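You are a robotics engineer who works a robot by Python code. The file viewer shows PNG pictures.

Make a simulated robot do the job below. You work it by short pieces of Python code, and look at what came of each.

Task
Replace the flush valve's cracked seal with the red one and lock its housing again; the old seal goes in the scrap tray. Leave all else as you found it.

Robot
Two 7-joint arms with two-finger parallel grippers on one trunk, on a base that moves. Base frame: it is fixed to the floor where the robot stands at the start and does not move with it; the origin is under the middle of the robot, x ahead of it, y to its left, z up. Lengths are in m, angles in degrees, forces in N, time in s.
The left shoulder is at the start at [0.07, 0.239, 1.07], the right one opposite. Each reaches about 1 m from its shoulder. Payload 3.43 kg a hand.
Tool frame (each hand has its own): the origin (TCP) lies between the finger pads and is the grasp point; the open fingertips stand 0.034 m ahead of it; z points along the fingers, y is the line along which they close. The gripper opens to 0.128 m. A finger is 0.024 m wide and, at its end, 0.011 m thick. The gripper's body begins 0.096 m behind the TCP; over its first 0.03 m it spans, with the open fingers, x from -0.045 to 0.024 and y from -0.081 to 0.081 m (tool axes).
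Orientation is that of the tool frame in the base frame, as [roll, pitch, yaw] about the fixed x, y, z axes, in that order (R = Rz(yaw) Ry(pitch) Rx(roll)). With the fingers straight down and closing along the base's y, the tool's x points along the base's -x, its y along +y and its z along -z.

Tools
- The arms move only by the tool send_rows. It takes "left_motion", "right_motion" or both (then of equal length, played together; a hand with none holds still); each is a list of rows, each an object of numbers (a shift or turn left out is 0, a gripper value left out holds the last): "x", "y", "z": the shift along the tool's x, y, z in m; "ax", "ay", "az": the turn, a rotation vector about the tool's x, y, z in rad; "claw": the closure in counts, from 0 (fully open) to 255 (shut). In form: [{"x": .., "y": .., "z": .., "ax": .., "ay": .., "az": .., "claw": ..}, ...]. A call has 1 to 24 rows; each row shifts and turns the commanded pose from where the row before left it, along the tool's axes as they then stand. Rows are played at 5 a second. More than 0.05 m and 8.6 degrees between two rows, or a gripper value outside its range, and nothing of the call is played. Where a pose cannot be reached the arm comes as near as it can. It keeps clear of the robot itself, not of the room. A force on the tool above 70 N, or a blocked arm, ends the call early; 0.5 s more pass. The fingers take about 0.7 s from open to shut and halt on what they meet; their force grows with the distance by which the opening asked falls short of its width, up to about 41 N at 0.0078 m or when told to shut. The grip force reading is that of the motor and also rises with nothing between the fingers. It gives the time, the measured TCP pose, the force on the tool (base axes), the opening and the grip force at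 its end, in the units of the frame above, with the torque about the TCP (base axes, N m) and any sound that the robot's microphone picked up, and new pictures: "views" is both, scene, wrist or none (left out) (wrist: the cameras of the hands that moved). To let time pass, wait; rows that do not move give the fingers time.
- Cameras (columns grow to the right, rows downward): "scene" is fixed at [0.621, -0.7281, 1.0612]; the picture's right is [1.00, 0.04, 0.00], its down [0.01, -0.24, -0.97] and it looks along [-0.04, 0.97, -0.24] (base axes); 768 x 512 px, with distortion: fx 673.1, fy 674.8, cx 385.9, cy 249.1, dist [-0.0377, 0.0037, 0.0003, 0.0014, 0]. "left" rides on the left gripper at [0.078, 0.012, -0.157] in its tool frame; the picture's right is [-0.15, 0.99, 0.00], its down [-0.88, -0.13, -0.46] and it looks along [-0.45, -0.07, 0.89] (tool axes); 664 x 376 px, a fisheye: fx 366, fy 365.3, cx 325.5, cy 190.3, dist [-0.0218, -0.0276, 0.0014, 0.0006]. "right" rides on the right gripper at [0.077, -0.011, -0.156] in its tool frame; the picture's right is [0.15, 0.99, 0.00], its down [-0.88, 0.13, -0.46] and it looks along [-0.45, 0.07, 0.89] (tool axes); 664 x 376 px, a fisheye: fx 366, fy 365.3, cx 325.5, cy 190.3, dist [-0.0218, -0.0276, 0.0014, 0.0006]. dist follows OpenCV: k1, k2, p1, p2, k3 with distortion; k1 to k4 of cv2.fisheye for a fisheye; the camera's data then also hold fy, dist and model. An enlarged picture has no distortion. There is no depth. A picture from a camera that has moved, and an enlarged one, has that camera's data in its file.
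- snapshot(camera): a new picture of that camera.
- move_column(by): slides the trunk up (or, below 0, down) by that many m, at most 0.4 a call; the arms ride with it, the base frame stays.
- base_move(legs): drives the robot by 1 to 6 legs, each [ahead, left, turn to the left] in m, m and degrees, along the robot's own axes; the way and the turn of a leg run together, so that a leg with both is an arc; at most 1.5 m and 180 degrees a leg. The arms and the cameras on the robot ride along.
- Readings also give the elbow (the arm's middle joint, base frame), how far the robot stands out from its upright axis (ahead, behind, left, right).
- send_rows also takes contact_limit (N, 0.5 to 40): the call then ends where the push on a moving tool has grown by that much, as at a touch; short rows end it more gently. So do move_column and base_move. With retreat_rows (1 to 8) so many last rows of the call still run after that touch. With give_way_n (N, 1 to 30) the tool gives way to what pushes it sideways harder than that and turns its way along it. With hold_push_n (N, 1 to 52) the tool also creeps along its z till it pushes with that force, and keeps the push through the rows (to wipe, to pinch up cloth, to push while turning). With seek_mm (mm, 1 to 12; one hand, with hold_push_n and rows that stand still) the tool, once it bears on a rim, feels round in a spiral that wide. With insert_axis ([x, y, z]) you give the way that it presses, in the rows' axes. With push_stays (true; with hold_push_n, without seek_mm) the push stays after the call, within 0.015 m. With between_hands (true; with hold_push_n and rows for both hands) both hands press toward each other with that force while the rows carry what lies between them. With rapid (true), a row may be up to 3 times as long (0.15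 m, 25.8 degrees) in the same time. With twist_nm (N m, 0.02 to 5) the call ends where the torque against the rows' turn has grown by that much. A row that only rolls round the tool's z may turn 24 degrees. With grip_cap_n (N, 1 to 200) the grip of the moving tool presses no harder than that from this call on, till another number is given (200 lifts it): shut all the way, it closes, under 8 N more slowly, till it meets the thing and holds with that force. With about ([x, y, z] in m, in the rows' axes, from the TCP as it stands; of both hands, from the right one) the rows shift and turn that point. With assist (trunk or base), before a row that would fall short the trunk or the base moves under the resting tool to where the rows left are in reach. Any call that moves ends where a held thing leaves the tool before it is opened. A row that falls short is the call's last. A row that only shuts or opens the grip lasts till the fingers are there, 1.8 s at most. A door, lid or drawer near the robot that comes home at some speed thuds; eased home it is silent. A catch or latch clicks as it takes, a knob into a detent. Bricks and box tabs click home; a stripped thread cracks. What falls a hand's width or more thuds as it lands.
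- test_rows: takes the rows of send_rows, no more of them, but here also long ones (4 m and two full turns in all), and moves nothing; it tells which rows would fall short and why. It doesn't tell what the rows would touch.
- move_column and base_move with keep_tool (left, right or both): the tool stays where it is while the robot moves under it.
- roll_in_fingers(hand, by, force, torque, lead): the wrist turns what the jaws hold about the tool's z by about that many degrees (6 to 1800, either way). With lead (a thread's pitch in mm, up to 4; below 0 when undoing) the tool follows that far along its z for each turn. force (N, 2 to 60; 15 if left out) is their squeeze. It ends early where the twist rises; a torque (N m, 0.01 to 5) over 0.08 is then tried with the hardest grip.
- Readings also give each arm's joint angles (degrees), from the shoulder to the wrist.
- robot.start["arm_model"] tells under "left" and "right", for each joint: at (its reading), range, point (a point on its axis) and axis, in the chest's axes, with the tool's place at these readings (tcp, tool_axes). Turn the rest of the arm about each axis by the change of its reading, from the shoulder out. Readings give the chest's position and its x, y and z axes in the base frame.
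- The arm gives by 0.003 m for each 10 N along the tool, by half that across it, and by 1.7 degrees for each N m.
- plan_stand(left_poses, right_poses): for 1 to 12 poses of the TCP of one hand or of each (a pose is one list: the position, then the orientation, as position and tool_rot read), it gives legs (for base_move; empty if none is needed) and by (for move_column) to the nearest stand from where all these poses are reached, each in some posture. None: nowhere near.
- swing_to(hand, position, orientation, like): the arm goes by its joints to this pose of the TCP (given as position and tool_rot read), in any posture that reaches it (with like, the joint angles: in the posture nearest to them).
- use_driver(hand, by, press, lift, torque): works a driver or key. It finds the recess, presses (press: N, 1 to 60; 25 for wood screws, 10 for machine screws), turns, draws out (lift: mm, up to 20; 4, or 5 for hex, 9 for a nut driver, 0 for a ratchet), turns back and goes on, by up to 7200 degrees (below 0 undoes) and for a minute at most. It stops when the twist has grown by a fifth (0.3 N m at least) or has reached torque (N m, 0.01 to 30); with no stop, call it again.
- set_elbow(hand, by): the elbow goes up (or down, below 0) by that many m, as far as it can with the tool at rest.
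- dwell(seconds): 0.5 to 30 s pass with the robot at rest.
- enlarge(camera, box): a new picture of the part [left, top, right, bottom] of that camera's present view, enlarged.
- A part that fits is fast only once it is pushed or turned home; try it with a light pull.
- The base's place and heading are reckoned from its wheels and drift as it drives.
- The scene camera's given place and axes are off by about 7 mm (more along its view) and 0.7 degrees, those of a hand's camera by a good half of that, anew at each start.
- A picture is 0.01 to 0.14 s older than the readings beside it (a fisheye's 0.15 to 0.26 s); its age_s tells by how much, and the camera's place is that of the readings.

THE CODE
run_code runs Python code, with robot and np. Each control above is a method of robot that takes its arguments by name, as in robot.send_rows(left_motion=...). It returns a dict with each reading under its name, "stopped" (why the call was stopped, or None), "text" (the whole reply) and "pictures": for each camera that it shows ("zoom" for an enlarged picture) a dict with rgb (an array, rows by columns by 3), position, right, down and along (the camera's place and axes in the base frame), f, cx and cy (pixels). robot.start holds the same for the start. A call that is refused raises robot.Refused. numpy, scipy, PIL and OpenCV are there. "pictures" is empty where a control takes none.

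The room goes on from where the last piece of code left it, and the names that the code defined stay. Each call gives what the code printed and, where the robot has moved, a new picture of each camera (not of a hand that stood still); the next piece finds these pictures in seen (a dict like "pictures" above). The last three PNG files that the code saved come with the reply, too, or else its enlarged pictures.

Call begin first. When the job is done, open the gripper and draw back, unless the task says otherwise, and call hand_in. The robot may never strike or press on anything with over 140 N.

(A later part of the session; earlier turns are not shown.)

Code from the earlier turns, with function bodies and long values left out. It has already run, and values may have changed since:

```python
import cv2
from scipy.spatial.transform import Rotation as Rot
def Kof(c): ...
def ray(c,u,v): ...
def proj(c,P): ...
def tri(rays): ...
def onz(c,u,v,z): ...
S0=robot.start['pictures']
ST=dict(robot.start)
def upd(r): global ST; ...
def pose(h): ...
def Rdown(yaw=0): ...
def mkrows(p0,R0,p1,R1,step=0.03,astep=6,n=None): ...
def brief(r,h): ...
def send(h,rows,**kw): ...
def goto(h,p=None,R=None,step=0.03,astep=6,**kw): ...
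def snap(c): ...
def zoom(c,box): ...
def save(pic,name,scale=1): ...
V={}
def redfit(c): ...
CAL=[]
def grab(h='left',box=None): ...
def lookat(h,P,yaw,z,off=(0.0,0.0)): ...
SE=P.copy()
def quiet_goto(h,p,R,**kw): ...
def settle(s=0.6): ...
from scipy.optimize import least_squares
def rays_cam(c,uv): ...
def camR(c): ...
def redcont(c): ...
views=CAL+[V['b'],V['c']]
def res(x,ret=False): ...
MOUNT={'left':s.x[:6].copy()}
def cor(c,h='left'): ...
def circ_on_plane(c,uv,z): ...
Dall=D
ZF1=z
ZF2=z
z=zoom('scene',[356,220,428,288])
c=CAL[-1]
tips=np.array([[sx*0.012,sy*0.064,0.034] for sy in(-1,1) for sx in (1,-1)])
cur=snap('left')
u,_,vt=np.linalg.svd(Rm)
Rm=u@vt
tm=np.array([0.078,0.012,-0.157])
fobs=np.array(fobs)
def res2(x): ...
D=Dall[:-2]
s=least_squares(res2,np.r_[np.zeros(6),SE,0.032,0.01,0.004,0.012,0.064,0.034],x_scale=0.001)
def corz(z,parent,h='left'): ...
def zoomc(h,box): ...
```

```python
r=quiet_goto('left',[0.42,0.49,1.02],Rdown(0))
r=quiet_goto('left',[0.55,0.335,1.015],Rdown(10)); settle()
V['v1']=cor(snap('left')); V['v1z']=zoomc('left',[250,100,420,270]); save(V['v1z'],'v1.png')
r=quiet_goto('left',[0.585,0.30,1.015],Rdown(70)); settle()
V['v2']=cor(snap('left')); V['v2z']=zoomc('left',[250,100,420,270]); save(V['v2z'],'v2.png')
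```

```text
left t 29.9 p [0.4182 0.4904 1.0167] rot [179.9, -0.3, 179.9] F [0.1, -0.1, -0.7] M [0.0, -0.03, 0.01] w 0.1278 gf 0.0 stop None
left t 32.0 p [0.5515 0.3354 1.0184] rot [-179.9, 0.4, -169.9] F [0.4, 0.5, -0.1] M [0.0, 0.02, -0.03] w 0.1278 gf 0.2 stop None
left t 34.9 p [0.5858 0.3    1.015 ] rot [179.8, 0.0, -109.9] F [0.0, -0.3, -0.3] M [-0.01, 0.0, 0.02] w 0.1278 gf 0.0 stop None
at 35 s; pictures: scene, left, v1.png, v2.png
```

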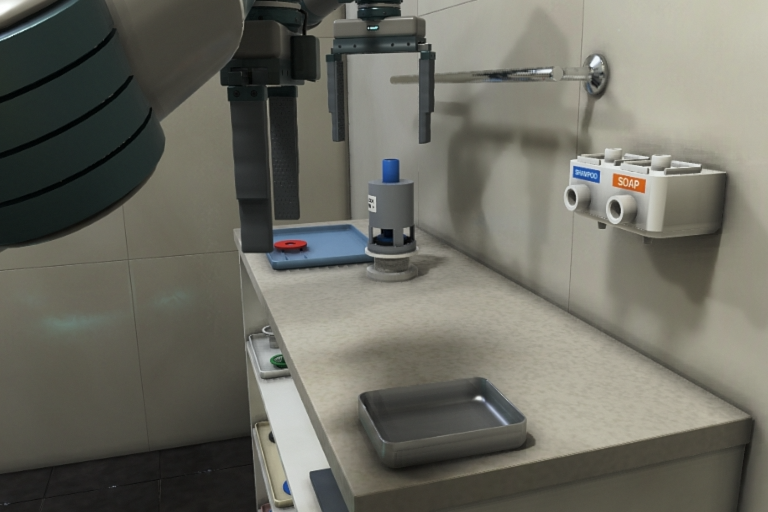

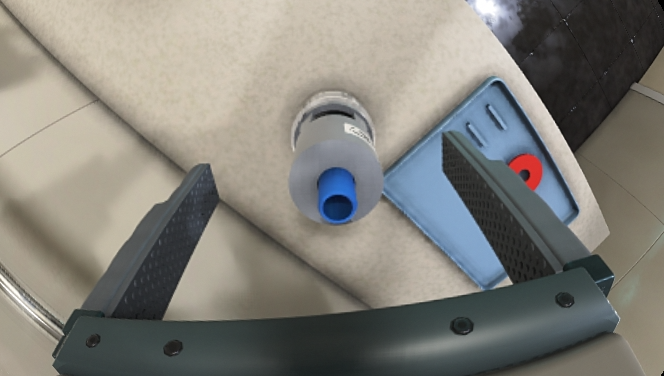

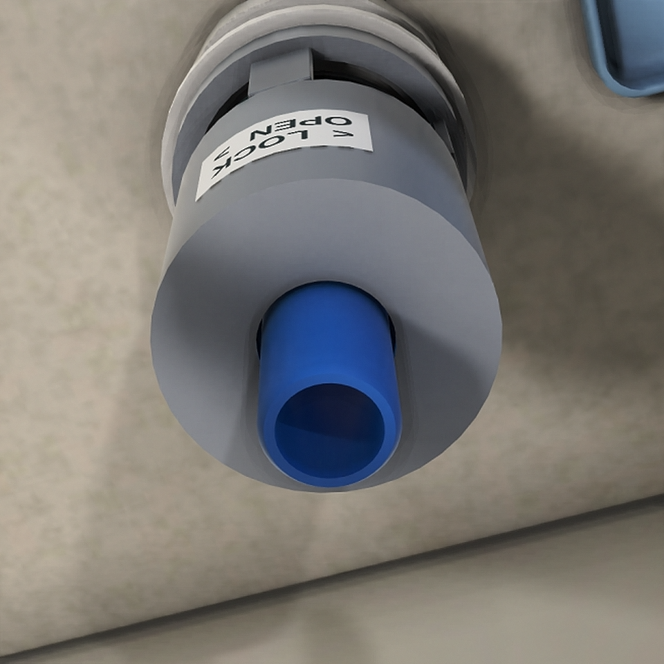

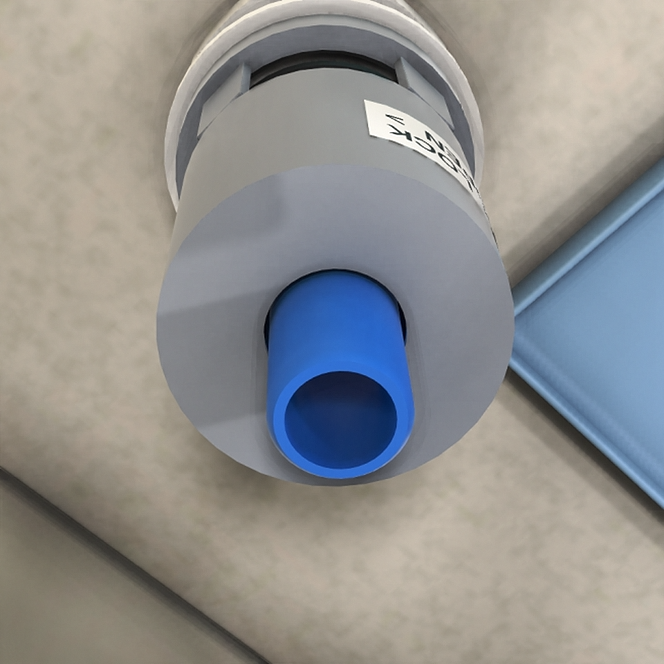

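```python
def fitcirc(obs,x0):
    def f(x):
        out=[]
        for c,uv in obs:
            d=rays_cam(c,uv)@camR(c).T;o=c['position'];P=(o+d*((x[2]-o[2])/d[:,2])[:,None])[:,:2]
            out.append((np.linalg.norm(P-x[:2],axis=1)-x[3])*1000)
        return np.concatenate(out)
    s=least_squares(f,x0,x_scale=0.001);return s.x,float(np.std(s.fun))
h1=[(151,340),(165,272),(230,204),(330,180),(420,203),(480,259),(502,335),(482,412),(420,470),(330,492),(240,470),(175,410)]
h2=[(157,325),(175,255),(240,188),(330,165),(430,188),(495,255),(514,325),(497,397),(440,458),(335,486),(235,459),(175,395)]
t1=[(275,431),(329,383),(384,431),(329,479)]
t2=[(285,420),(341,371),(397,420),(341,469)]
print('housing top',fitcirc([(V['v1z'],h1),(V['v2z'],h2)],[0.596,0.34,0.91,0.036]))
print('tube top inner',fitcirc([(V['v1z'],t1),(V['v2z'],t2)],[0.596,0.34,0.945,0.01]))
def overlay(c,circles,name,scale=1):
    im=c['rgb'].copy()
    if scale!=1: im=cv2.resize(im,None,fx=scale,fy=scale,interpolation=cv2.INTER_CUBIC)
    th=np.linspace(0,2*np.pi,60,endpoint=False)
    for (x,y,z,r) in circles:
        for u,v in proj(c,np.c_[x+r*np.cos(th),y+r*np.sin(th),np.full(60,z)]):
            if abs(u)<5000 and abs(v)<5000: cv2.circle(im,(int(round((u+.5)*scale-.5)),int(round((v+.5)*scale-.5))),1,(0,255,0),-1)
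    save(im,name)
ZS=zoom('scene',[330,140,460,300]); ZS2=zoom('scene',[356,220,428,288])
print(ZS['f'],ZS2['f'])
```

```text
housing top (array([0.6001, 0.3417, 0.9135, 0.037 ]), 0.4030575695458176)
tube top inner (array([0.6001, 0.3412, 0.9491, 0.0104]), 0.10360382877495122)
2157.2 5077.2
at 35 s; pictures: 072_zoom.png, 073_zoom.png
```

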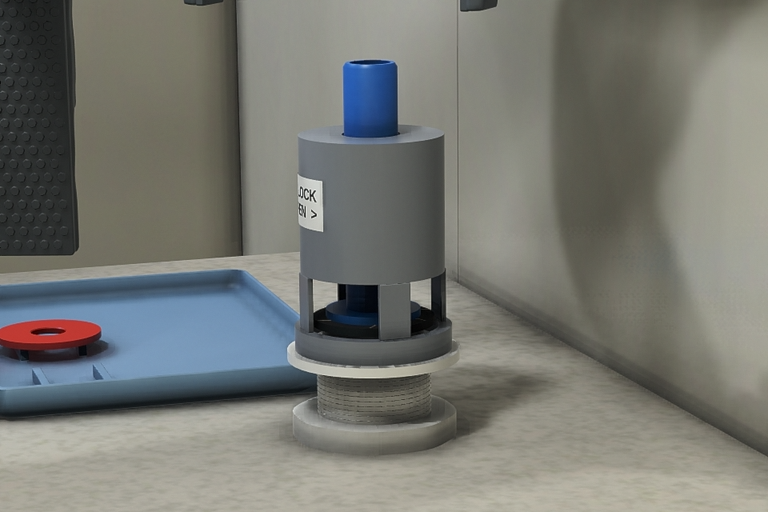

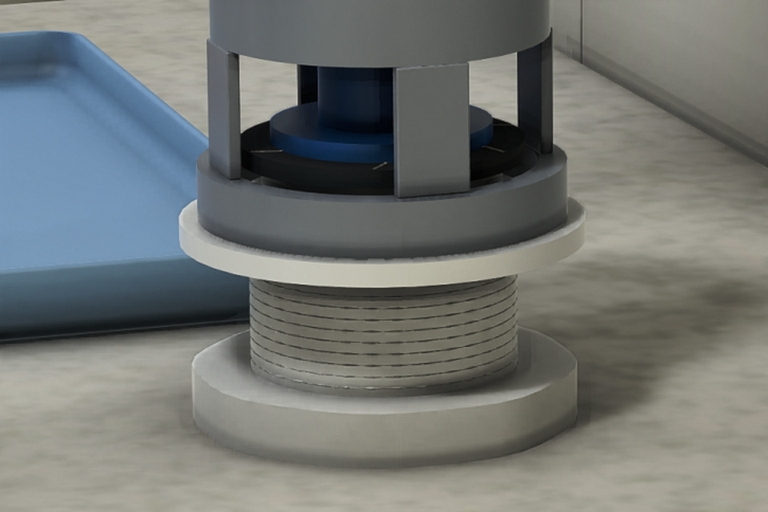

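```python
AX=np.array([0.6001,0.3414])
def hz(c,u,v,ax=AX):
    o,d=ray(c,u,v);t=((ax-o[:2])@d[:2])/(d[:2]@d[:2]);return o+t*d
for nm,v in[('tube top',63),('hs top',134),('cyl bot',272),('ring top',327),('flange top',350),('nut top',411),('counter',434)]:
    print(nm,hz(ZS,372,v))
# bar
nrm=np.array([np.cos(np.radians(19.5)),np.sin(np.radians(19.5))])
for uv in [(2,279),(58,331)]:
    for z in (1.06,1.08):
        P=onz(V['v2'],*uv,z);print('bar',P,(P[:2]-AX)@nrm)
for uv in [(100,100),(300,262)]:
    P=onz(V['v2'],*uv,0.755);print('wall',P,(P[:2]-AX)@nrm)
def go(h,p=None,R=None,fine=True,**kw):
    p0,R0=pose(h)
    p=p0 if p is None else np.array(p,float); R=R0 if R is None else R
    r=quiet_goto(h,p,R,**kw)
    if r is None: raise Exception('unreachable')
    if r['stopped']: raise Exception('stopped '+str(r['stopped']))
    settle(0.5)
    p0,R0=pose(h)
    if fine and (np.linalg.norm(p-p0)>0.0012 or (R0.inv()*R).magnitude()>np.radians(0.5)):
        upd(robot.send_rows(**{h+'_motion':mkrows(p0,R0,p,R,n=1)},**({'contact_limit':kw['contact_limit']} if 'contact_limit' in kw else {}))); settle(0.5)
    print('   at',pose(h)[0],ST[h+'_tool_rot'],'F',ST[h+'_force'])
    return r
r=go('left',[*AX,1.01],Rdown(0))
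print(r['text'])
```

```text
tube top [0.59   0.3411 0.9458]
hs top [0.59   0.3411 0.9105]
cyl bot [0.5902 0.3411 0.8404]
ring top [0.5902 0.3411 0.8118]
flange top [0.5902 0.3411 0.7997]
nut top [0.5903 0.3411 0.7674]
counter [0.5903 0.3411 0.7552]
bar [0.7792 0.2331 1.06  ] 0.1326535903602147
bar [0.7358 0.2316 1.08  ] 0.09124205013926018
bar [0.7652 0.2814 1.06  ] 0.13561561197358463
bar [0.7245 0.2708 1.08  ] 0.09364434522392186
wall [0.8442 0.1553 0.755 ] 0.1679745481537656
wall [0.7344 0.4985 0.755 ] 0.17903720184054905
left t 38.2 p [0.599  0.34   1.0108] rot [-179.8, 0.1, -179.9] F [-0.8, 0.2, -0.6] M [0.02, 0.03, 0.01] w 0.1278 gf 0.1 stop None
   at [0.6012 0.3411 1.0094] [179.7, 0.1, -179.9] F [0.2, -0.5, -0.2]
t: 38.2
left_position: [0.599, 0.34, 1.0108]
left_tool_rot: [-179.8, 0.1, -179.9]
left_force: [-0.8, 0.2, -0.6]
left_moment: [0.02, 0.03, 0.01]
left_grip_width: 0.1278
left_gripper_force: 0.1
left_joint angles: [105.8, 51.3, -85.0, 96.3, -78.1, 105.6, -132.9]
left_elbow: [0.3502, 0.5568, 1.1498]
right_position: [0.5044, -0.1353, 0.9688]
right_tool_rot: [-179.9, -0.1, 179.9]
right_force: [0.0, -0.7, 0.7]
right_moment: [-0.06, 0.0, 0.03]
right_grip_width: 0.128
right_gripper_force: 0.1
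right_joint angles: [86.1, 31.1, -61.2, 116.8, -80.5, 115.3, -93.0]
right_elbow: [0.4523, -0.4327, 1.0564]
left joints allow a turn about the tool's z of: [40.0, -310.0]
trunk travel left (down, up): [-0.55, 0.39]
robot x, y, heading: [-0.0, -0.0021, 0.3]
stands out: [0.654, 0.299, 0.631, 0.516]
chest position: [0.0041, 0.0001, 1.0664]
chest axes: [[1.0, 0.0, -0.0043], [0.0, 1.0, -0.0006], [0.0043, 0.0006, 1.0]]
at 40 s; pictures: scene, left
```

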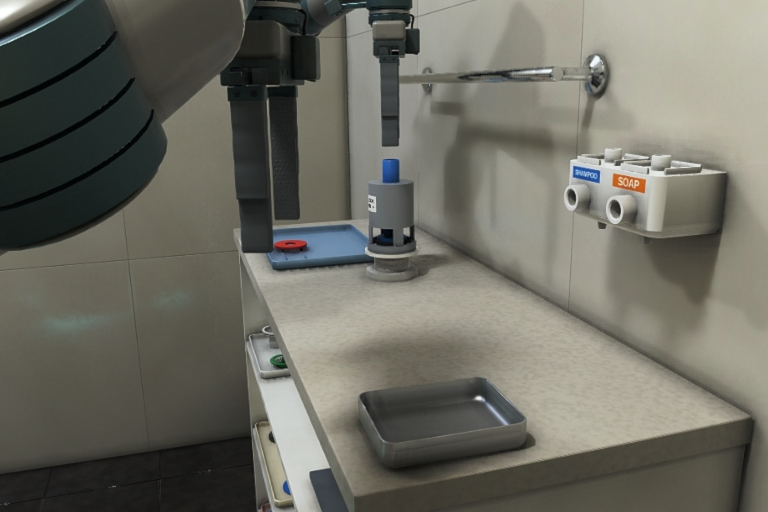

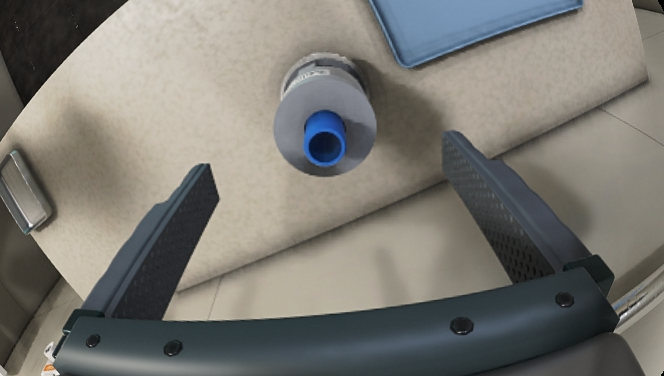

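```python
c=cor(seen['left']); V['v3']=c
rows=[];rhs=[]
for cc,uv in [(V['v2'],(2,279)),(V['v2'],(58,331)),(c,(618,308)),(c,(662,292)),(S0['scene'],(420,78)),(S0['scene'],(540,74))]:
    o,d=ray(cc,*uv); o2=np.array([(o[:2]-AX)@nrm,o[2]]); d2=np.array([d[:2]@nrm,d[2]]); n=np.array([-d2[1],d2[0]])/np.linalg.norm(d2)
    rows.append(n);rhs.append(n@o2)
sol=np.linalg.lstsq(np.array(rows),np.array(rhs),rcond=None)[0];print('bar n,z',sol,np.array(rows)@sol-rhs)
r=go('left',[*AX,1.01],Rdown(-15))
r=go('left',[*AX,0.892],Rdown(-15),contact_limit=8)
V['g1']=cor(snap('left'))
z=zoom('scene',[320,100,470,290])
```

```text
bar n,z [0.1054 1.0743] [ 0.0011 -0.      0.0042 -0.0057  0.0009 -0.0003]
left t 41.0 p [0.5997 0.3404 1.0108] rot [-180.0, 0.1, 164.7] F [-0.2, 0.2, 0.9] M [0.03, -0.02, -0.05] w 0.1278 gf 0.0 stop None
   at [0.6017 0.3414 1.0112] [179.9, 0.1, 165.3] F [-0.3, 0.1, -0.2]
left t 47.8 p [0.5997 0.3419 0.8918] rot [-179.8, 0.0, 164.8] F [-0.2, -0.5, -0.9] M [0.03, -0.03, -0.06] w 0.1278 gf 0.0 stop None
   at [0.5997 0.3419 0.8916] [-179.8, 0.0, 164.8] F [0.1, -0.4, 0.2]
at 48 s; pictures: scene, left, 089_zoom.png
```

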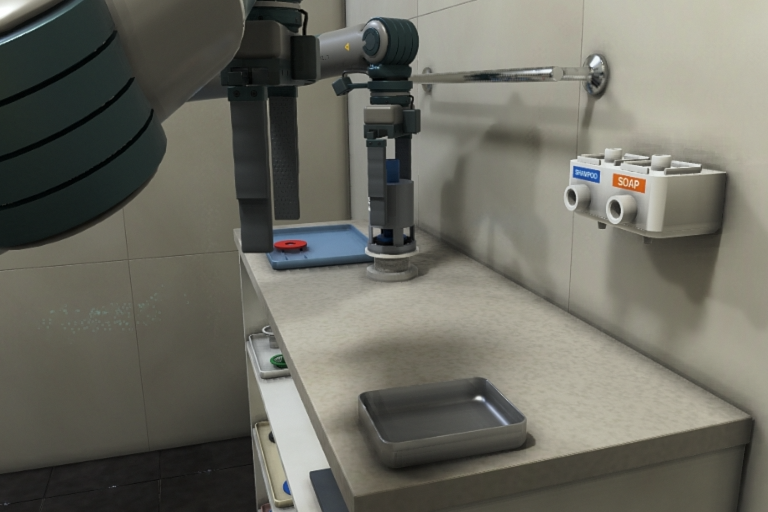

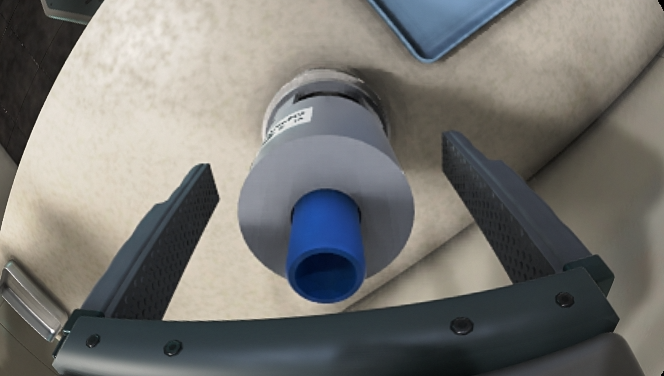

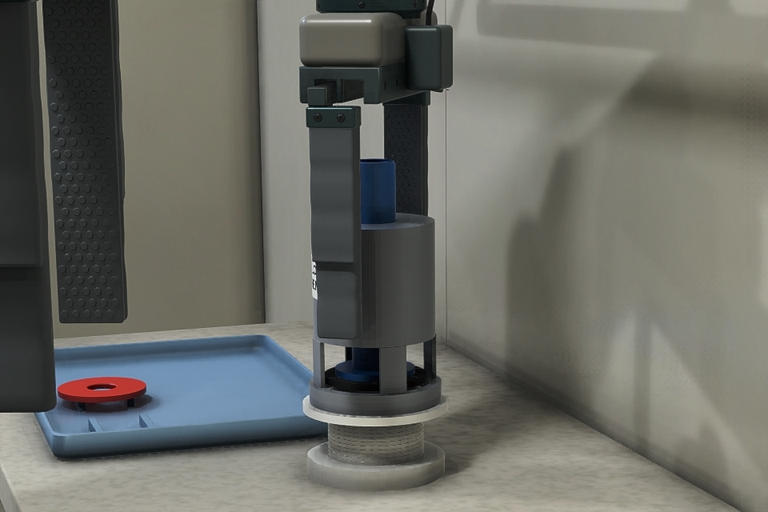

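```python
V['lock_scene']=zoom('scene',[356,160,428,288]); 
V['g1z']=zoomc('left',[220,60,440,320]); save(V['g1z'],'g1.png')
def claw_for(w): return int(round(255*(1-w/0.128)))
r=send('left',[dict(claw=claw_for(0.084))]*2)
r=send('left',[dict(claw=255)],grip_cap_n=15)
settle(0.8);print(ST['left_force'],ST['left_moment'],ST['left_grip_width'],ST['left_gripper_force'],pose('left')[0])
```

```text
left t 49.0 p [0.5998 0.3416 0.8914] rot [-179.8, -0.1, 164.8] F [-0.7, 0.2, -0.8] M [-0.01, 0.0, 0.0] w 0.0843 gf 0.1 stop None
left t 50.4 p [0.5998 0.3417 0.8918] rot [-179.8, -0.3, 164.7] F [0.7, 0.6, 0.1] M [0.05, -0.01, -0.01] w 0.0717 gf 12.2 stop None
[-0.6, 0.5, -0.1] [0.02, -0.06, 0.02] 0.0717 12.2 [0.5998 0.3417 0.8918]
at 51 s; pictures: scene, left, g1.png
```

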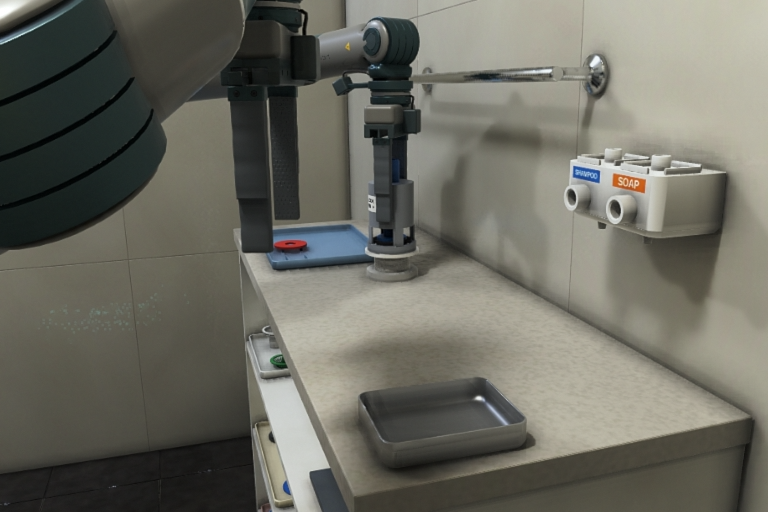

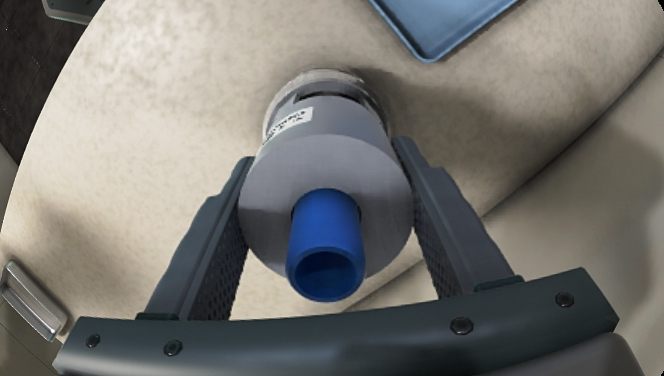

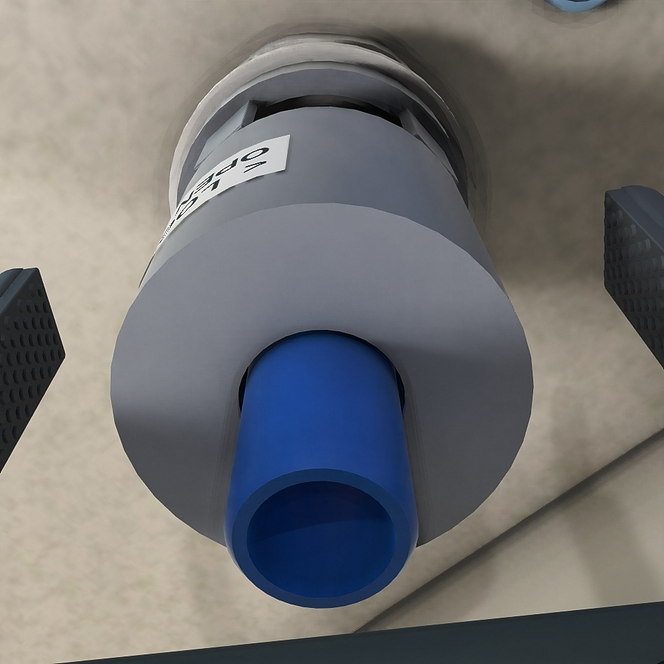

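```python
r=send('left',[dict(claw=255)]*2,grip_cap_n=35)
P_LOCK=pose('left')
for i in range(4):
    r=send('left',[dict(az=-np.radians(1.5))]*4,twist_nm=0.7)
    if r['stopped']:break
z=zoom('scene',[346,160,438,288])
```

```text
left t 51.7 p [0.5998 0.3416 0.8918] rot [-179.8, -0.3, 164.7] F [-0.2, 0.6, 0.4] M [0.0, -0.04, 0.01] w 0.0716 gf 32.1 stop None
left t 53.0 p [0.5995 0.3407 0.8911] rot [-179.8, -0.3, 170.6] F [0.6, -0.3, 0.1] M [0.0, -0.04, 0.0] w 0.0716 gf 32.2 stop None
left t 54.1 p [0.5984 0.3428 0.892 ] rot [-179.8, -0.4, 176.6] F [-0.9, 0.0, 2.3] M [0.05, -0.02, -0.07] w 0.0716 gf 32.0 stop None
left t 55.4 p [0.5985 0.343  0.892 ] rot [-179.8, -0.3, -177.2] F [0.7, 0.0, -0.3] M [0.0, -0.03, -0.05] w 0.0716 gf 32.5 stop None
left t 56.7 p [0.5986 0.3425 0.892 ] rot [-179.8, -0.2, -171.3] F [-0.5, -0.6, 1.7] M [0.03, -0.06, 0.0] w 0.0716 gf 32.0 stop None
at 57 s; pictures: scene, left, 103_zoom.png
```

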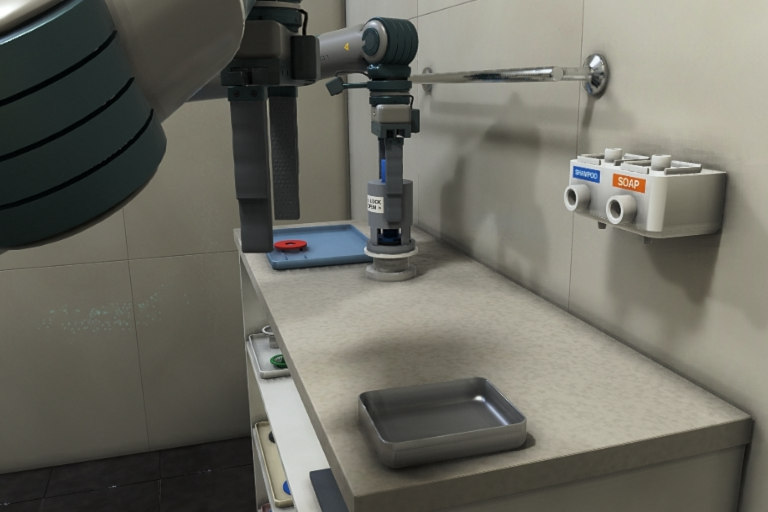

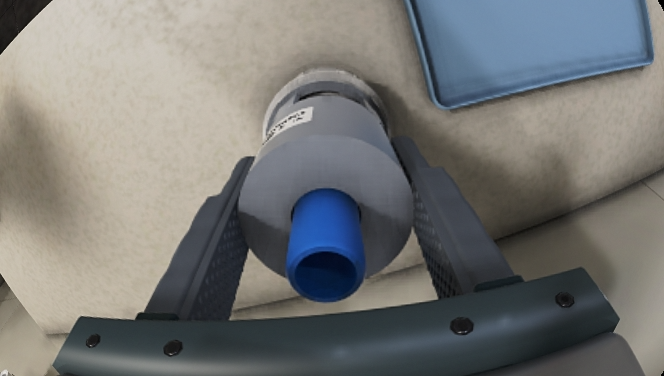

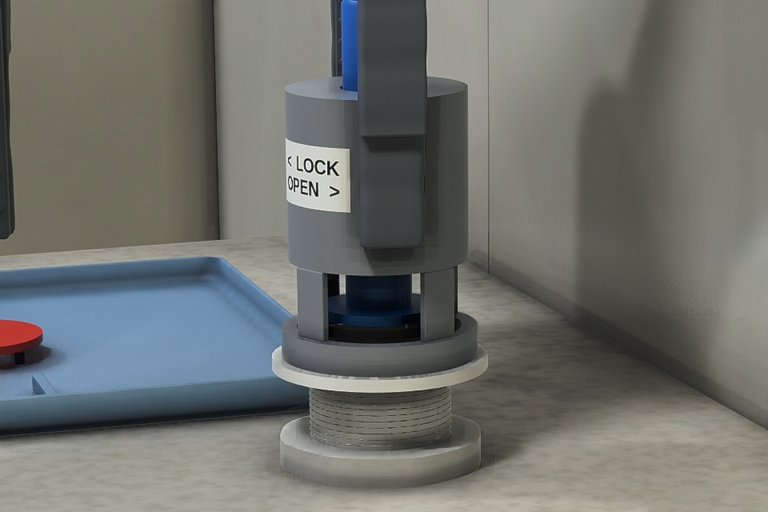

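```python
for i in range(6):
    r=send('left',[dict(az=-np.radians(1.0))]*5,twist_nm=0.25)
    if r['stopped'] or abs(r['left_moment'][2])>0.2:break
z=zoom('scene',[356,220,428,288])
```

```text
left t 58.0 p [0.5977 0.3414 0.8914] rot [-179.8, -0.3, -166.6] F [-0.6, -0.2, 3.2] M [-0.02, -0.02, -0.08] w 0.0716 gf 32.3 stop None
left t 59.6 p [0.5967 0.3434 0.8913] rot [-179.8, -0.3, -161.3] F [0.8, -0.1, -0.1] M [0.03, -0.01, -0.02] w 0.0716 gf 31.8 stop None
left t 61.1 p [0.5976 0.3421 0.8912] rot [-179.8, -0.3, -156.4] F [0.6, 0.5, 1.7] M [0.04, 0.01, -0.03] w 0.0716 gf 32.0 stop None
left t 62.5 p [0.5988 0.3434 0.8911] rot [-179.8, -0.3, -151.4] F [0.1, 0.6, 3.6] M [0.01, 0.01, -0.01] w 0.0716 gf 32.2 stop None
left t 63.9 p [0.598  0.3425 0.8903] rot [-179.7, -0.3, -146.5] F [1.1, 0.3, 0.3] M [0.02, 0.0, -0.02] w 0.0716 gf 31.8 stop None
left t 65.4 p [0.5981 0.3427 0.8903] rot [-179.7, -0.2, -141.2] F [-1.5, 0.3, 0.6] M [0.02, -0.03, -0.05] w 0.0716 gf 32.1 stop None
at 65 s; pictures: scene, left, 111_zoom.png
```

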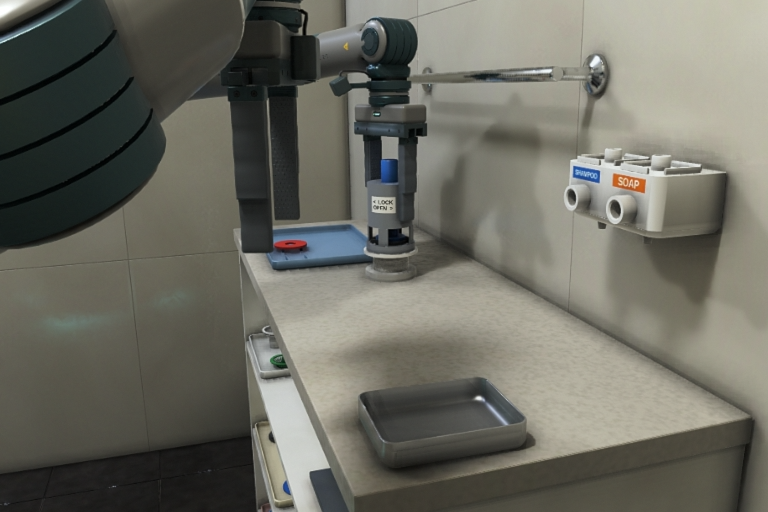

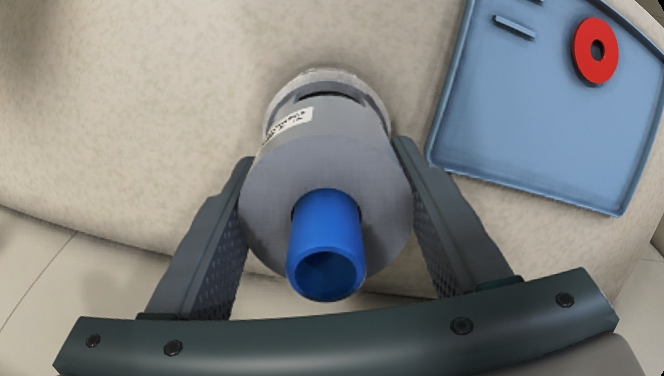

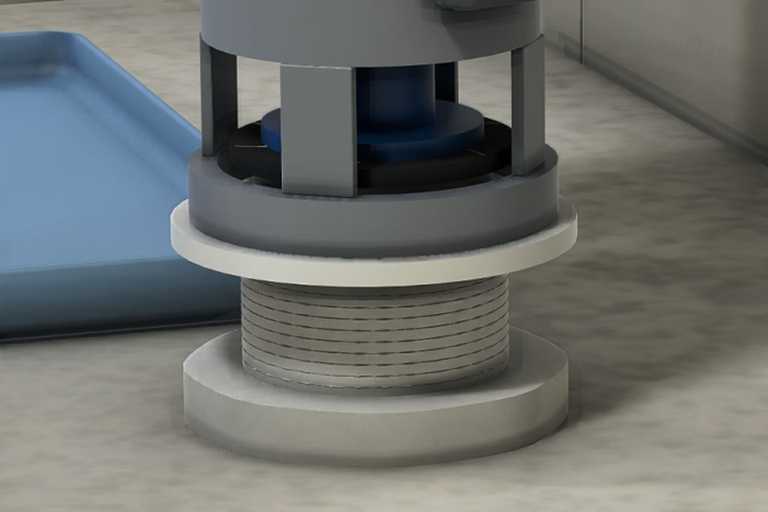

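```python
r=send('left',[dict(az=np.radians(54/18))]*18,twist_nm=0.4)
settle()
print(pose('left')[0],ST['left_tool_rot'],ST['left_force'])
z=zoom('scene',[356,220,428,288])
def Rside(az,tilt):
    # fingers point along azimuth az, tilt down by tilt, camera (tool +x) up
    a,t=np.radians(az),np.radians(tilt)
    zz=np.array([np.cos(a)*np.cos(t),np.sin(a)*np.cos(t),-np.sin(t)])
    xx=np.array([np.cos(a)*np.sin(t),np.sin(a)*np.sin(t),np.cos(t)])
    return Rot.from_matrix(np.stack([xx,np.cross(zz,xx),zz],1))
print(Rside(0,90).as_matrix(),Rdown(0).as_matrix())
for az in (40,55,70):
    R=Rside(az,20)
    for back in (0.12,0.0):
        p=np.array([*AX,0.798])-R.apply([0,0,back])
        p0,R0=pose('right')
        print(az,back,p,robot.test_rows(right_motion=mkrows(p0,R0,p,R,n=10))['text'])
```

```text
left t 69.5 p [0.5982 0.3422 0.8903] rot [-179.8, -0.2, 164.8] F [0.3, 1.5, 1.3] M [0.06, -0.06, 0.0] w 0.0716 gf 32.2 stop None
[0.5982 0.3422 0.8903] [-179.7, -0.2, 164.7] [0.2, 0.7, 0.8]
[[ 1.  0.  0.]
 [ 0. -1.  0.]
 [ 0.  0. -1.]] [[-1.  0.  0.]
 [ 0.  1.  0.]
 [ 0.  0. -1.]]
40 0.12 [0.5137 0.2689 0.839 ] every row is in reach
40 0.0 [0.6001 0.3414 0.798 ] every row is in reach
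55 0.12 [0.5354 0.249  0.839 ] every row is in reach
55 0.0 [0.6001 0.3414 0.798 ] every row is in reach
70 0.12 [0.5615 0.2354 0.839 ] every row is in reach
70 0.0 [0.6001 0.3414 0.798 ] every row is in reach
at 70 s; pictures: scene, left, 115_zoom.png
```

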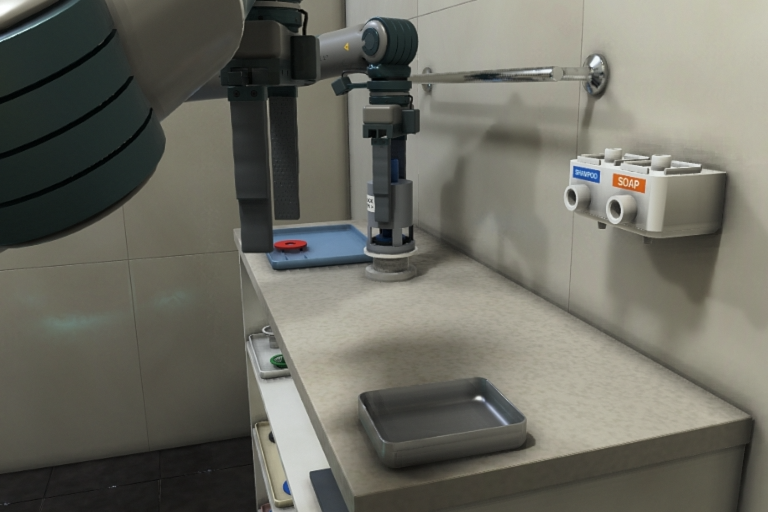

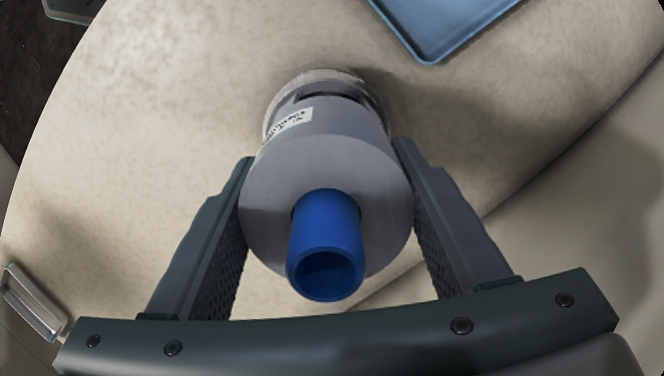

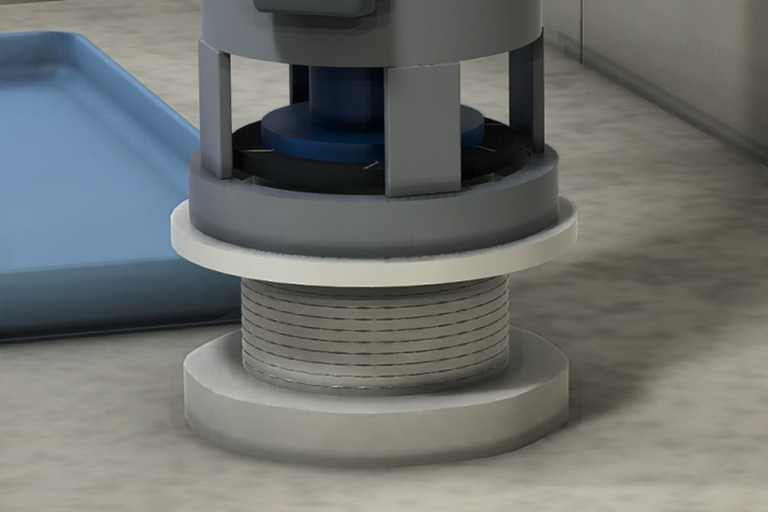

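```python
RH=Rside(55,20)
p0,R0=pose('right')
pT=np.array([0.53,0.08,0.95])
rows=mkrows(p0,R0,pT,RH,n=24)
print(np.degrees((R0.inv()*RH).magnitude()),robot.test_rows(right_motion=rows)['text'])
r=send('right',rows[:12]); print(r['right_joint angles'],r['right_elbow'])
rest=rows[12:]
```

```text
135.49820210411892 every row is in reach
right t 73.8 p [ 0.5158 -0.0299  0.9599] rot [154.3, -32.3, 131.8] F [-0.4, -0.2, 0.2] M [-0.04, -0.03, -0.04] w 0.128 gf 0.0 stop None
[78.9, 38.4, -63.1, 119.4, -81.0, 71.9, -44.9] [0.42, -0.4849, 1.0162]
at 74 s; pictures: scene, right
```

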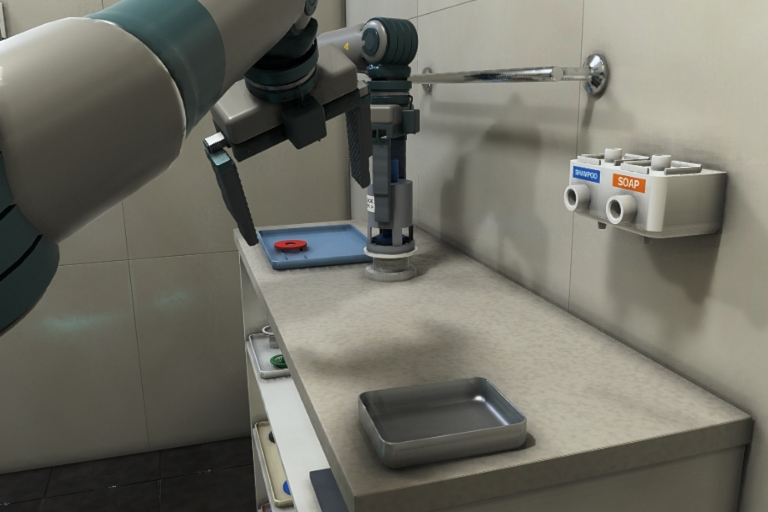

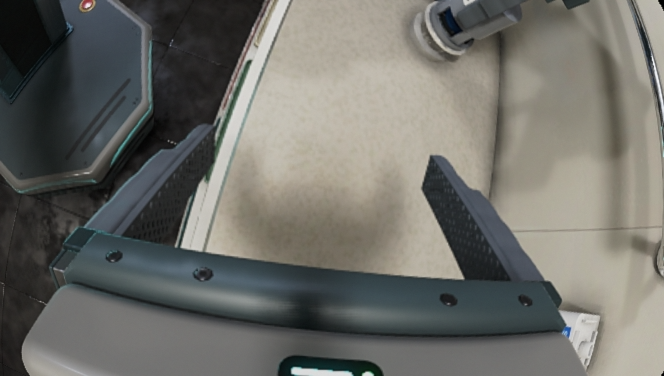

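```python
print(ST['left_force'],ST['left_position'])
r=send('left',[dict(claw=claw_for(0.095))]*2)
r=send('right',rest); print(r['right_joint angles'],r['right_elbow'])
r=go('right',[0.535,0.20,0.87],RH); print(ST['right_joint angles'],ST['right_elbow'],ST['left_position'])
V['r1']=snap('right'); V['r1z']=zoom('right',[250,0,520,200])
```

```text
[0.1, -0.6, -0.3] [0.5981, 0.3421, 0.8903]
left t 74.5 p [0.5981 0.3426 0.8901] rot [-179.7, -0.2, 164.7] F [-0.4, -1.1, 0.6] M [0.0, 0.0, 0.01] w 0.0941 gf 0.0 stop None
right t 77.6 p [0.5297 0.0795 0.9489] rot [-179.8, -70.1, 54.8] F [-0.6, -0.1, 0.3] M [-0.01, -0.02, 0.01] w 0.128 gf 0.0 stop None
[54.1, 23.8, -56.0, 136.2, -147.2, 68.0, 37.6] [0.4098, -0.3882, 0.8479]
right t 79.1 p [0.5341 0.2018 0.868 ] rot [-179.7, -70.2, 54.7] F [0.2, -0.1, -0.2] M [0.0, 0.0, -0.04] w 0.128 gf 0.1 stop None
   at [0.5335 0.1978 0.8723] [179.5, -69.7, 55.4] F [-0.7, -0.5, 0.0]
[47.8, 9.5, -65.3, 122.2, -163.2, 64.1, 36.2] [0.397, -0.2815, 0.7955] [0.5981, 0.3425, 0.8898]
at 81 s; pictures: scene, right, left, 134_zoom.png
```

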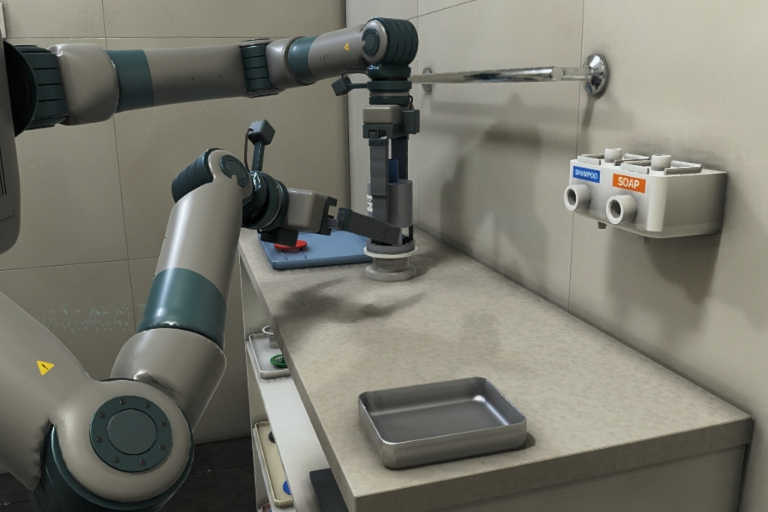

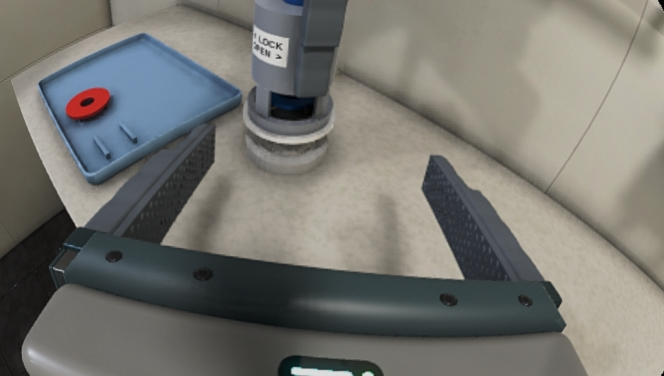

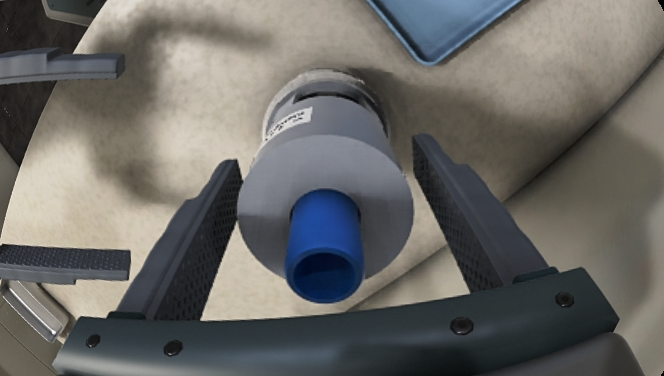

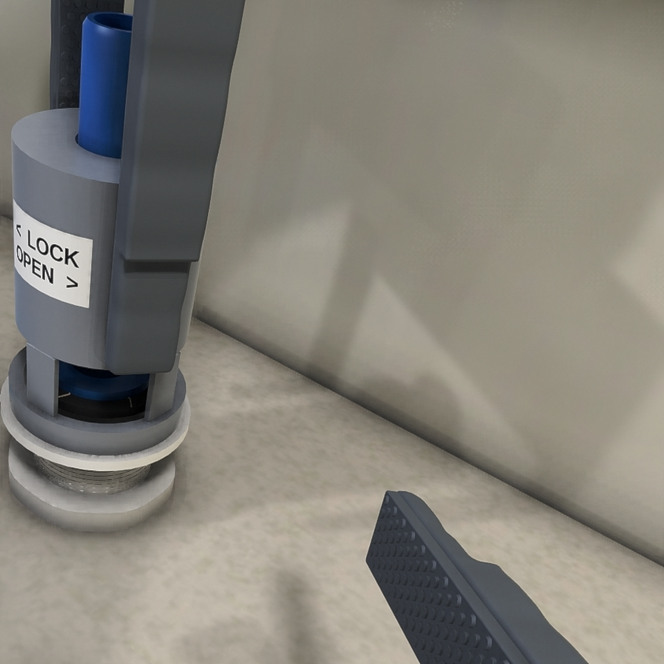

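```python
r=upd(robot.set_elbow(hand='right',by=0.15)); brief(r,'right'); print(r['right_joint angles'],r['right_elbow'])
AX=np.array([0.5983,0.3422])
pH=np.array([*AX,0.799])
r=go('right',pH-RH.apply([0,0,0.095]),RH,fine=False,contact_limit=8); print(ST['right_joint angles'],ST['right_elbow'],ST['left_position'],pH-RH.apply([0,0,0.095]))
V['r2']=snap('right'); V['r2z']=zoom('right',[230,0,430,220])
```

```text
right t 81.8 p [0.5334 0.1979 0.8725] rot [179.4, -69.9, 55.4] F [-0.2, 0.1, 0.1] M [0.02, 0.02, -0.02] w 0.128 gf 0.0 stop None
[52.1, 11.2, -69.9, 122.2, -164.2, 62.6, 42.3] [0.4138, -0.2919, 0.8187]
NOT REACHABLE right hand would fall short: row 5, 6, 7, 8 (row 5: joint 5 at its end (1 is at the shoulder); short by 0.009 m and 0.0 degrees; another posture of the arm reaches the last pose; with assist the robot looks for a place from which the rows are in reach)
Traceback (most recent call last):
  File "code22", line 4, in <module>
    r=go('right',pH-RH.apply([0,0,0.095]),RH,fine=False,contact_limit=8); print(ST['right_joint angles'],ST['right_elbow'],ST['left_position'],pH-RH.apply([0,0,0.095]))
  File "code14", line 17, in go
    if r is None: raise Exception('unreachable')
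                  ^^^^^^^^^^^^^^^^^^^^^^^^^^^^^^
Exception: unreachable
at 82 s; pictures: scene
```

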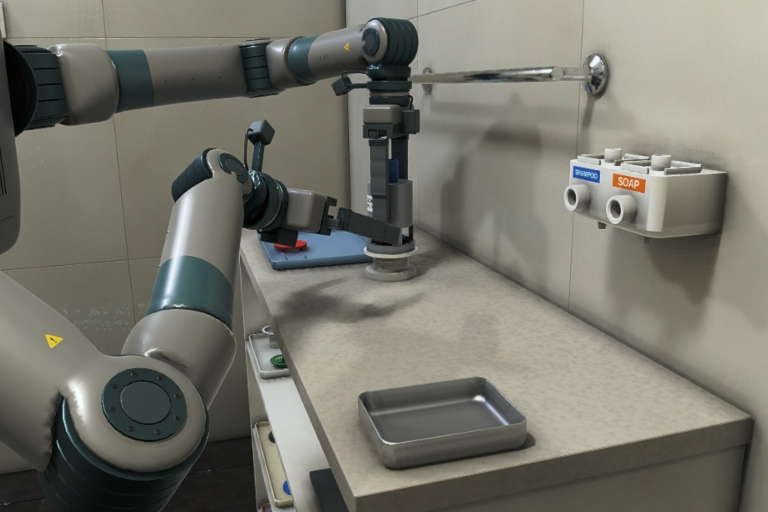

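```python
AM=robot.start['arm_model']
def fk(h,q,chest=None):
    m=AM[h];R=np.eye(3);t=np.zeros(3);pts=[]
    for i in range(7):
        a=np.array(m['axis'][i],float);a/=np.linalg.norm(a);p=np.array(m['point'][i])
        pts.append(R@p+t)
        Ri=Rot.from_rotvec(a*np.radians(q[i]-m['at'][i])).as_matrix()
        t=R@(p-Ri@p)+t;R=R@Ri
    P=R@np.array(m['tcp'])+t;Rt=R@np.array(m['tool_axes']).T
    C=np.array(ST['chest axes']).T;cp=np.array(ST['chest position']) if chest is None else chest
    u,_,vt=np.linalg.svd(C@Rt)
    return C@P+cp,Rot.from_matrix(u@vt),np.array(pts)@C.T+cp
for h in('left','right'):
    P,R,pts=fk(h,ST[h+'_joint angles']);print(P,pose(h)[0],np.degrees((R.inv()*pose(h)[1]).magnitude()),pts[3],ST[h+'_elbow'])
def ik(h,p,R,q0,elbz=None,chest=None):
    rg=np.array(AM[h]['range'])
    def f(q):
        P,Rq,pts=fk(h,q,chest)
        e=[(P-p)*1000,(R.inv()*Rq).as_rotvec()*300,(q-q0)*0.002]
        if elbz is not None:e.append([(pts[3][2]-elbz)*100])
        return np.concatenate(e)
    s=least_squares(f,np.clip(q0,rg[:,0]+.1,rg[:,1]-.1),bounds=(rg[:,0],rg[:,1]))
    P,Rq,pts=fk(h,s.x,chest)
    return s.x,np.linalg.norm(P-p),np.degrees((R.inv()*Rq).magnitude()),pts
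q=np.array(ST['right_joint angles'])
qf=q.copy();qf[4]+=180;qf[5]*=-1;qf[6]-=180
for az,tl in[(55,20),(70,20),(85,20),(70,30)]:
  for nm,q0 in(('same',q),('flip',qf)):
    for ez in(0.85,0.95,1.05):
        a=ik('right',pH,Rside(az,tl),q0,ez);print(az,tl,nm,ez,a[0].round(0),round(a[1],4),round(a[2],1),a[3][3].round(3),a[3][5].round(3))
```

```text
[0.5946 0.3423 0.8941] [0.5982 0.3424 0.8899] 0.22591652422198333 [0.3457 0.5691 1.1008] [0.3459, 0.5684, 1.0985]
[0.5309 0.1978 0.8757] [0.5334 0.1979 0.8725] 0.1825547718561283 [ 0.4131 -0.2911  0.8174] [0.4138, -0.2919, 0.8187]
55 20 same 0.85 [  44.   -8.  -64.   88. -164.   46.   23.] 0.0037 1.8 [ 0.374 -0.147  0.781] [0.481 0.157 0.884]
55 20 same 0.95 [  53.   -5.  -74.   88. -164.   44.   38.] 0.0052 2.4 [ 0.415 -0.168  0.824] [0.483 0.157 0.888]
55 20 same 1.05 [  60.   -4.  -82.   88. -164.   42.   49.] 0.0067 3.1 [ 0.442 -0.176  0.865] [0.485 0.159 0.893]
55 20 flip 0.85 [  58.   -4.  -82.   89.    9.  -43. -127.] 0.0 0.0 [ 0.433 -0.174  0.85 ] [0.471 0.16  0.88 ]
55 20 flip 0.95 [  74.   -5. -102.   89.    3.  -41.  -97.] 0.0 0.0 [ 0.477 -0.17   0.95 ] [0.471 0.161 0.88 ]
55 20 flip 1.05 [  89.  -11. -120.   89.   -4.  -41.  -66.] 0.0 0.0 [ 0.486 -0.131  1.05 ] [0.471 0.161 0.88 ]
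70 20 same 0.85 [  58.   -2.  -78.   84. -142.   30.   20.] 0.0 0.0 [ 0.436 -0.192  0.85 ] [0.522 0.134 0.88 ]
70 20 same 0.95 [  74.   -2. -100.   84. -164.   20.   64.] 0.0 0.0 [ 0.48  -0.194  0.949] [0.522 0.134 0.88 ]
70 20 same 1.05 [  75.   -2. -101.   84. -164.   19.   65.] 0.0012 0.5 [ 0.482 -0.193  0.957] [0.524 0.134 0.882]
70 20 flip 0.85 [  58.   -2.  -78.   84.   38.  -30. -160.] 0.0 0.0 [ 0.436 -0.192  0.85 ] [0.522 0.134 0.88 ]
70 20 flip 0.95 [  74.   -2. -100.   84.   16.  -20. -116.] 0.0 0.0 [ 0.48  -0.194  0.95 ] [0.523 0.134 0.88 ]
70 20 flip 1.05 [  90.   -7. -121.   84.  -22.  -21.  -56.] 0.0 0.0 [ 0.491 -0.157  1.05 ] [0.523 0.134 0.88 ]
85 20 same 0.85 [ 57.  -3. -71.  74. -99.  32. -30.] 0.0 0.0 [ 0.435 -0.183  0.85 ] [0.579 0.121 0.88 ]
85 20 same 0.95 [ 74.  -1. -97.  74. -69.  11. -37.] 0.0 0.0 [ 0.48  -0.194  0.95 ] [0.579 0.121 0.88 ]
85 20 same 1.05 [  90.   -7. -122.   74.   72.   13. -155.] 0.0 0.0 [ 0.491 -0.158  1.05 ] [0.579 0.121 0.88 ]
85 20 flip 0.85 [ 57.  -3. -71.  74. -99.  32. -30.] 0.0 0.0 [ 0.435 -0.183  0.85 ] [0.579 0.121 0.88 ]
85 20 flip 0.95 [ 74.  -1. -97.  74. -69.  11. -37.] 0.0 0.0 [ 0.48  -0.194  0.95 ] [0.579 0.121 0.88 ]
85 20 flip 1.05 [  90.   -7. -123.   74.   72.   13. -155.] 0.0 0.0 [ 0.491 -0.158  1.05 ] [0.579 0.121 0.88 ]
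70 30 same 0.85 [  57.   -5.  -71.   83. -136.   45.   10.] 0.0 0.0 [ 0.432 -0.167  0.85 ] [0.528 0.15  0.917]
70 30 same 0.95 [  74.   -3.  -93.   83. -135.   30.   35.] 0.0 0.0 [ 0.479 -0.183  0.95 ] [0.528 0.15  0.917]
70 30 same 1.05 [  89.   -7. -114.   83. -153.   18.   74.] 0.0 0.0 [ 0.492 -0.159  1.05 ] [0.528 0.15  0.917]
70 30 flip 0.85 [  57.   -5.  -71.   83.   44.  -45. -170.] 0.0 0.0 [ 0.432 -0.167  0.85 ] [0.528 0.15  0.917]
70 30 flip 0.95 [  74.   -3.  -93.   83.   44.  -30. -145.] 0.0 0.0 [ 0.479 -0.183  0.95 ] [0.528 0.15  0.917]
70 30 flip 1.05 [  89.   -7. -114.   83.   27.  -18. -106.] 0.0 0.0 [ 0.492 -0.159  1.05 ] [0.528 0.15  0.917]
at 82 s; pictures: none, as the robot has not moved
```

```python
pS=np.array([0.50,0.0,0.98])
r=go('right',pS,RH,fine=False); q=np.array(ST['right_joint angles']);print(q,ST['right_elbow'])
qf=q.copy();qf[4]+=180;qf[5]*=-1;qf[6]-=180
a=ik('right',pS,RH,qf,0.97);print(a[0].round(0),a[1:3],a[3][3]);qT=a[0]
for t in np.linspace(0,1,9):
    P,R,pts=fk('right',q+(qT-q)*t);print(P.round(3),(P+R.apply([0.077,0,-0.156])).round(3),pts[3].round(3))
```

```text
right t 84.2 p [ 0.5039 -0.0001  0.9828] rot [179.8, -69.7, 55.7] F [0.7, -0.9, 0.0] M [-0.01, 0.03, 0.02] w 0.128 gf 0.1 stop None
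   at [ 0.5039 -0.0003  0.9827] [179.6, -69.6, 55.8] F [0.3, 0.1, 0.2]
[  61.5   39.1  -56.7  144.3 -138.3   62.1   43.7] [0.3876, -0.4847, 0.9193]
[  70.   43.  -69.  144.   36.  -56. -127.] (np.float64(0.0023148956985600097), np.float64(0.25477247658954555)) [ 0.3911 -0.5072  0.97  ]
[ 0.501 -0.001  0.985] [ 0.432 -0.1    1.111] [ 0.386 -0.489  0.92 ]
[0.415 0.036 0.988] [ 0.391 -0.083  1.112] [ 0.387 -0.491  0.926]
[0.346 0.049 1.027] [ 0.361 -0.092  1.128] [ 0.388 -0.493  0.933]
[0.316 0.046 1.085] [ 0.353 -0.112  1.148] [ 0.389 -0.496  0.939]
[0.333 0.039 1.138] [ 0.364 -0.131  1.162] [ 0.39  -0.498  0.945]
[0.385 0.033 1.161] [ 0.383 -0.14   1.166] [ 0.39  -0.5    0.952]
[0.448 0.03  1.138] [ 0.404 -0.137  1.16 ] [ 0.391 -0.503  0.958]
[0.495 0.022 1.071] [ 0.424 -0.121  1.141] [ 0.391 -0.505  0.964]
[0.502 0.    0.98 ] [ 0.434 -0.098  1.106] [ 0.391 -0.507  0.97 ]
at 85 s; pictures: scene, right
```

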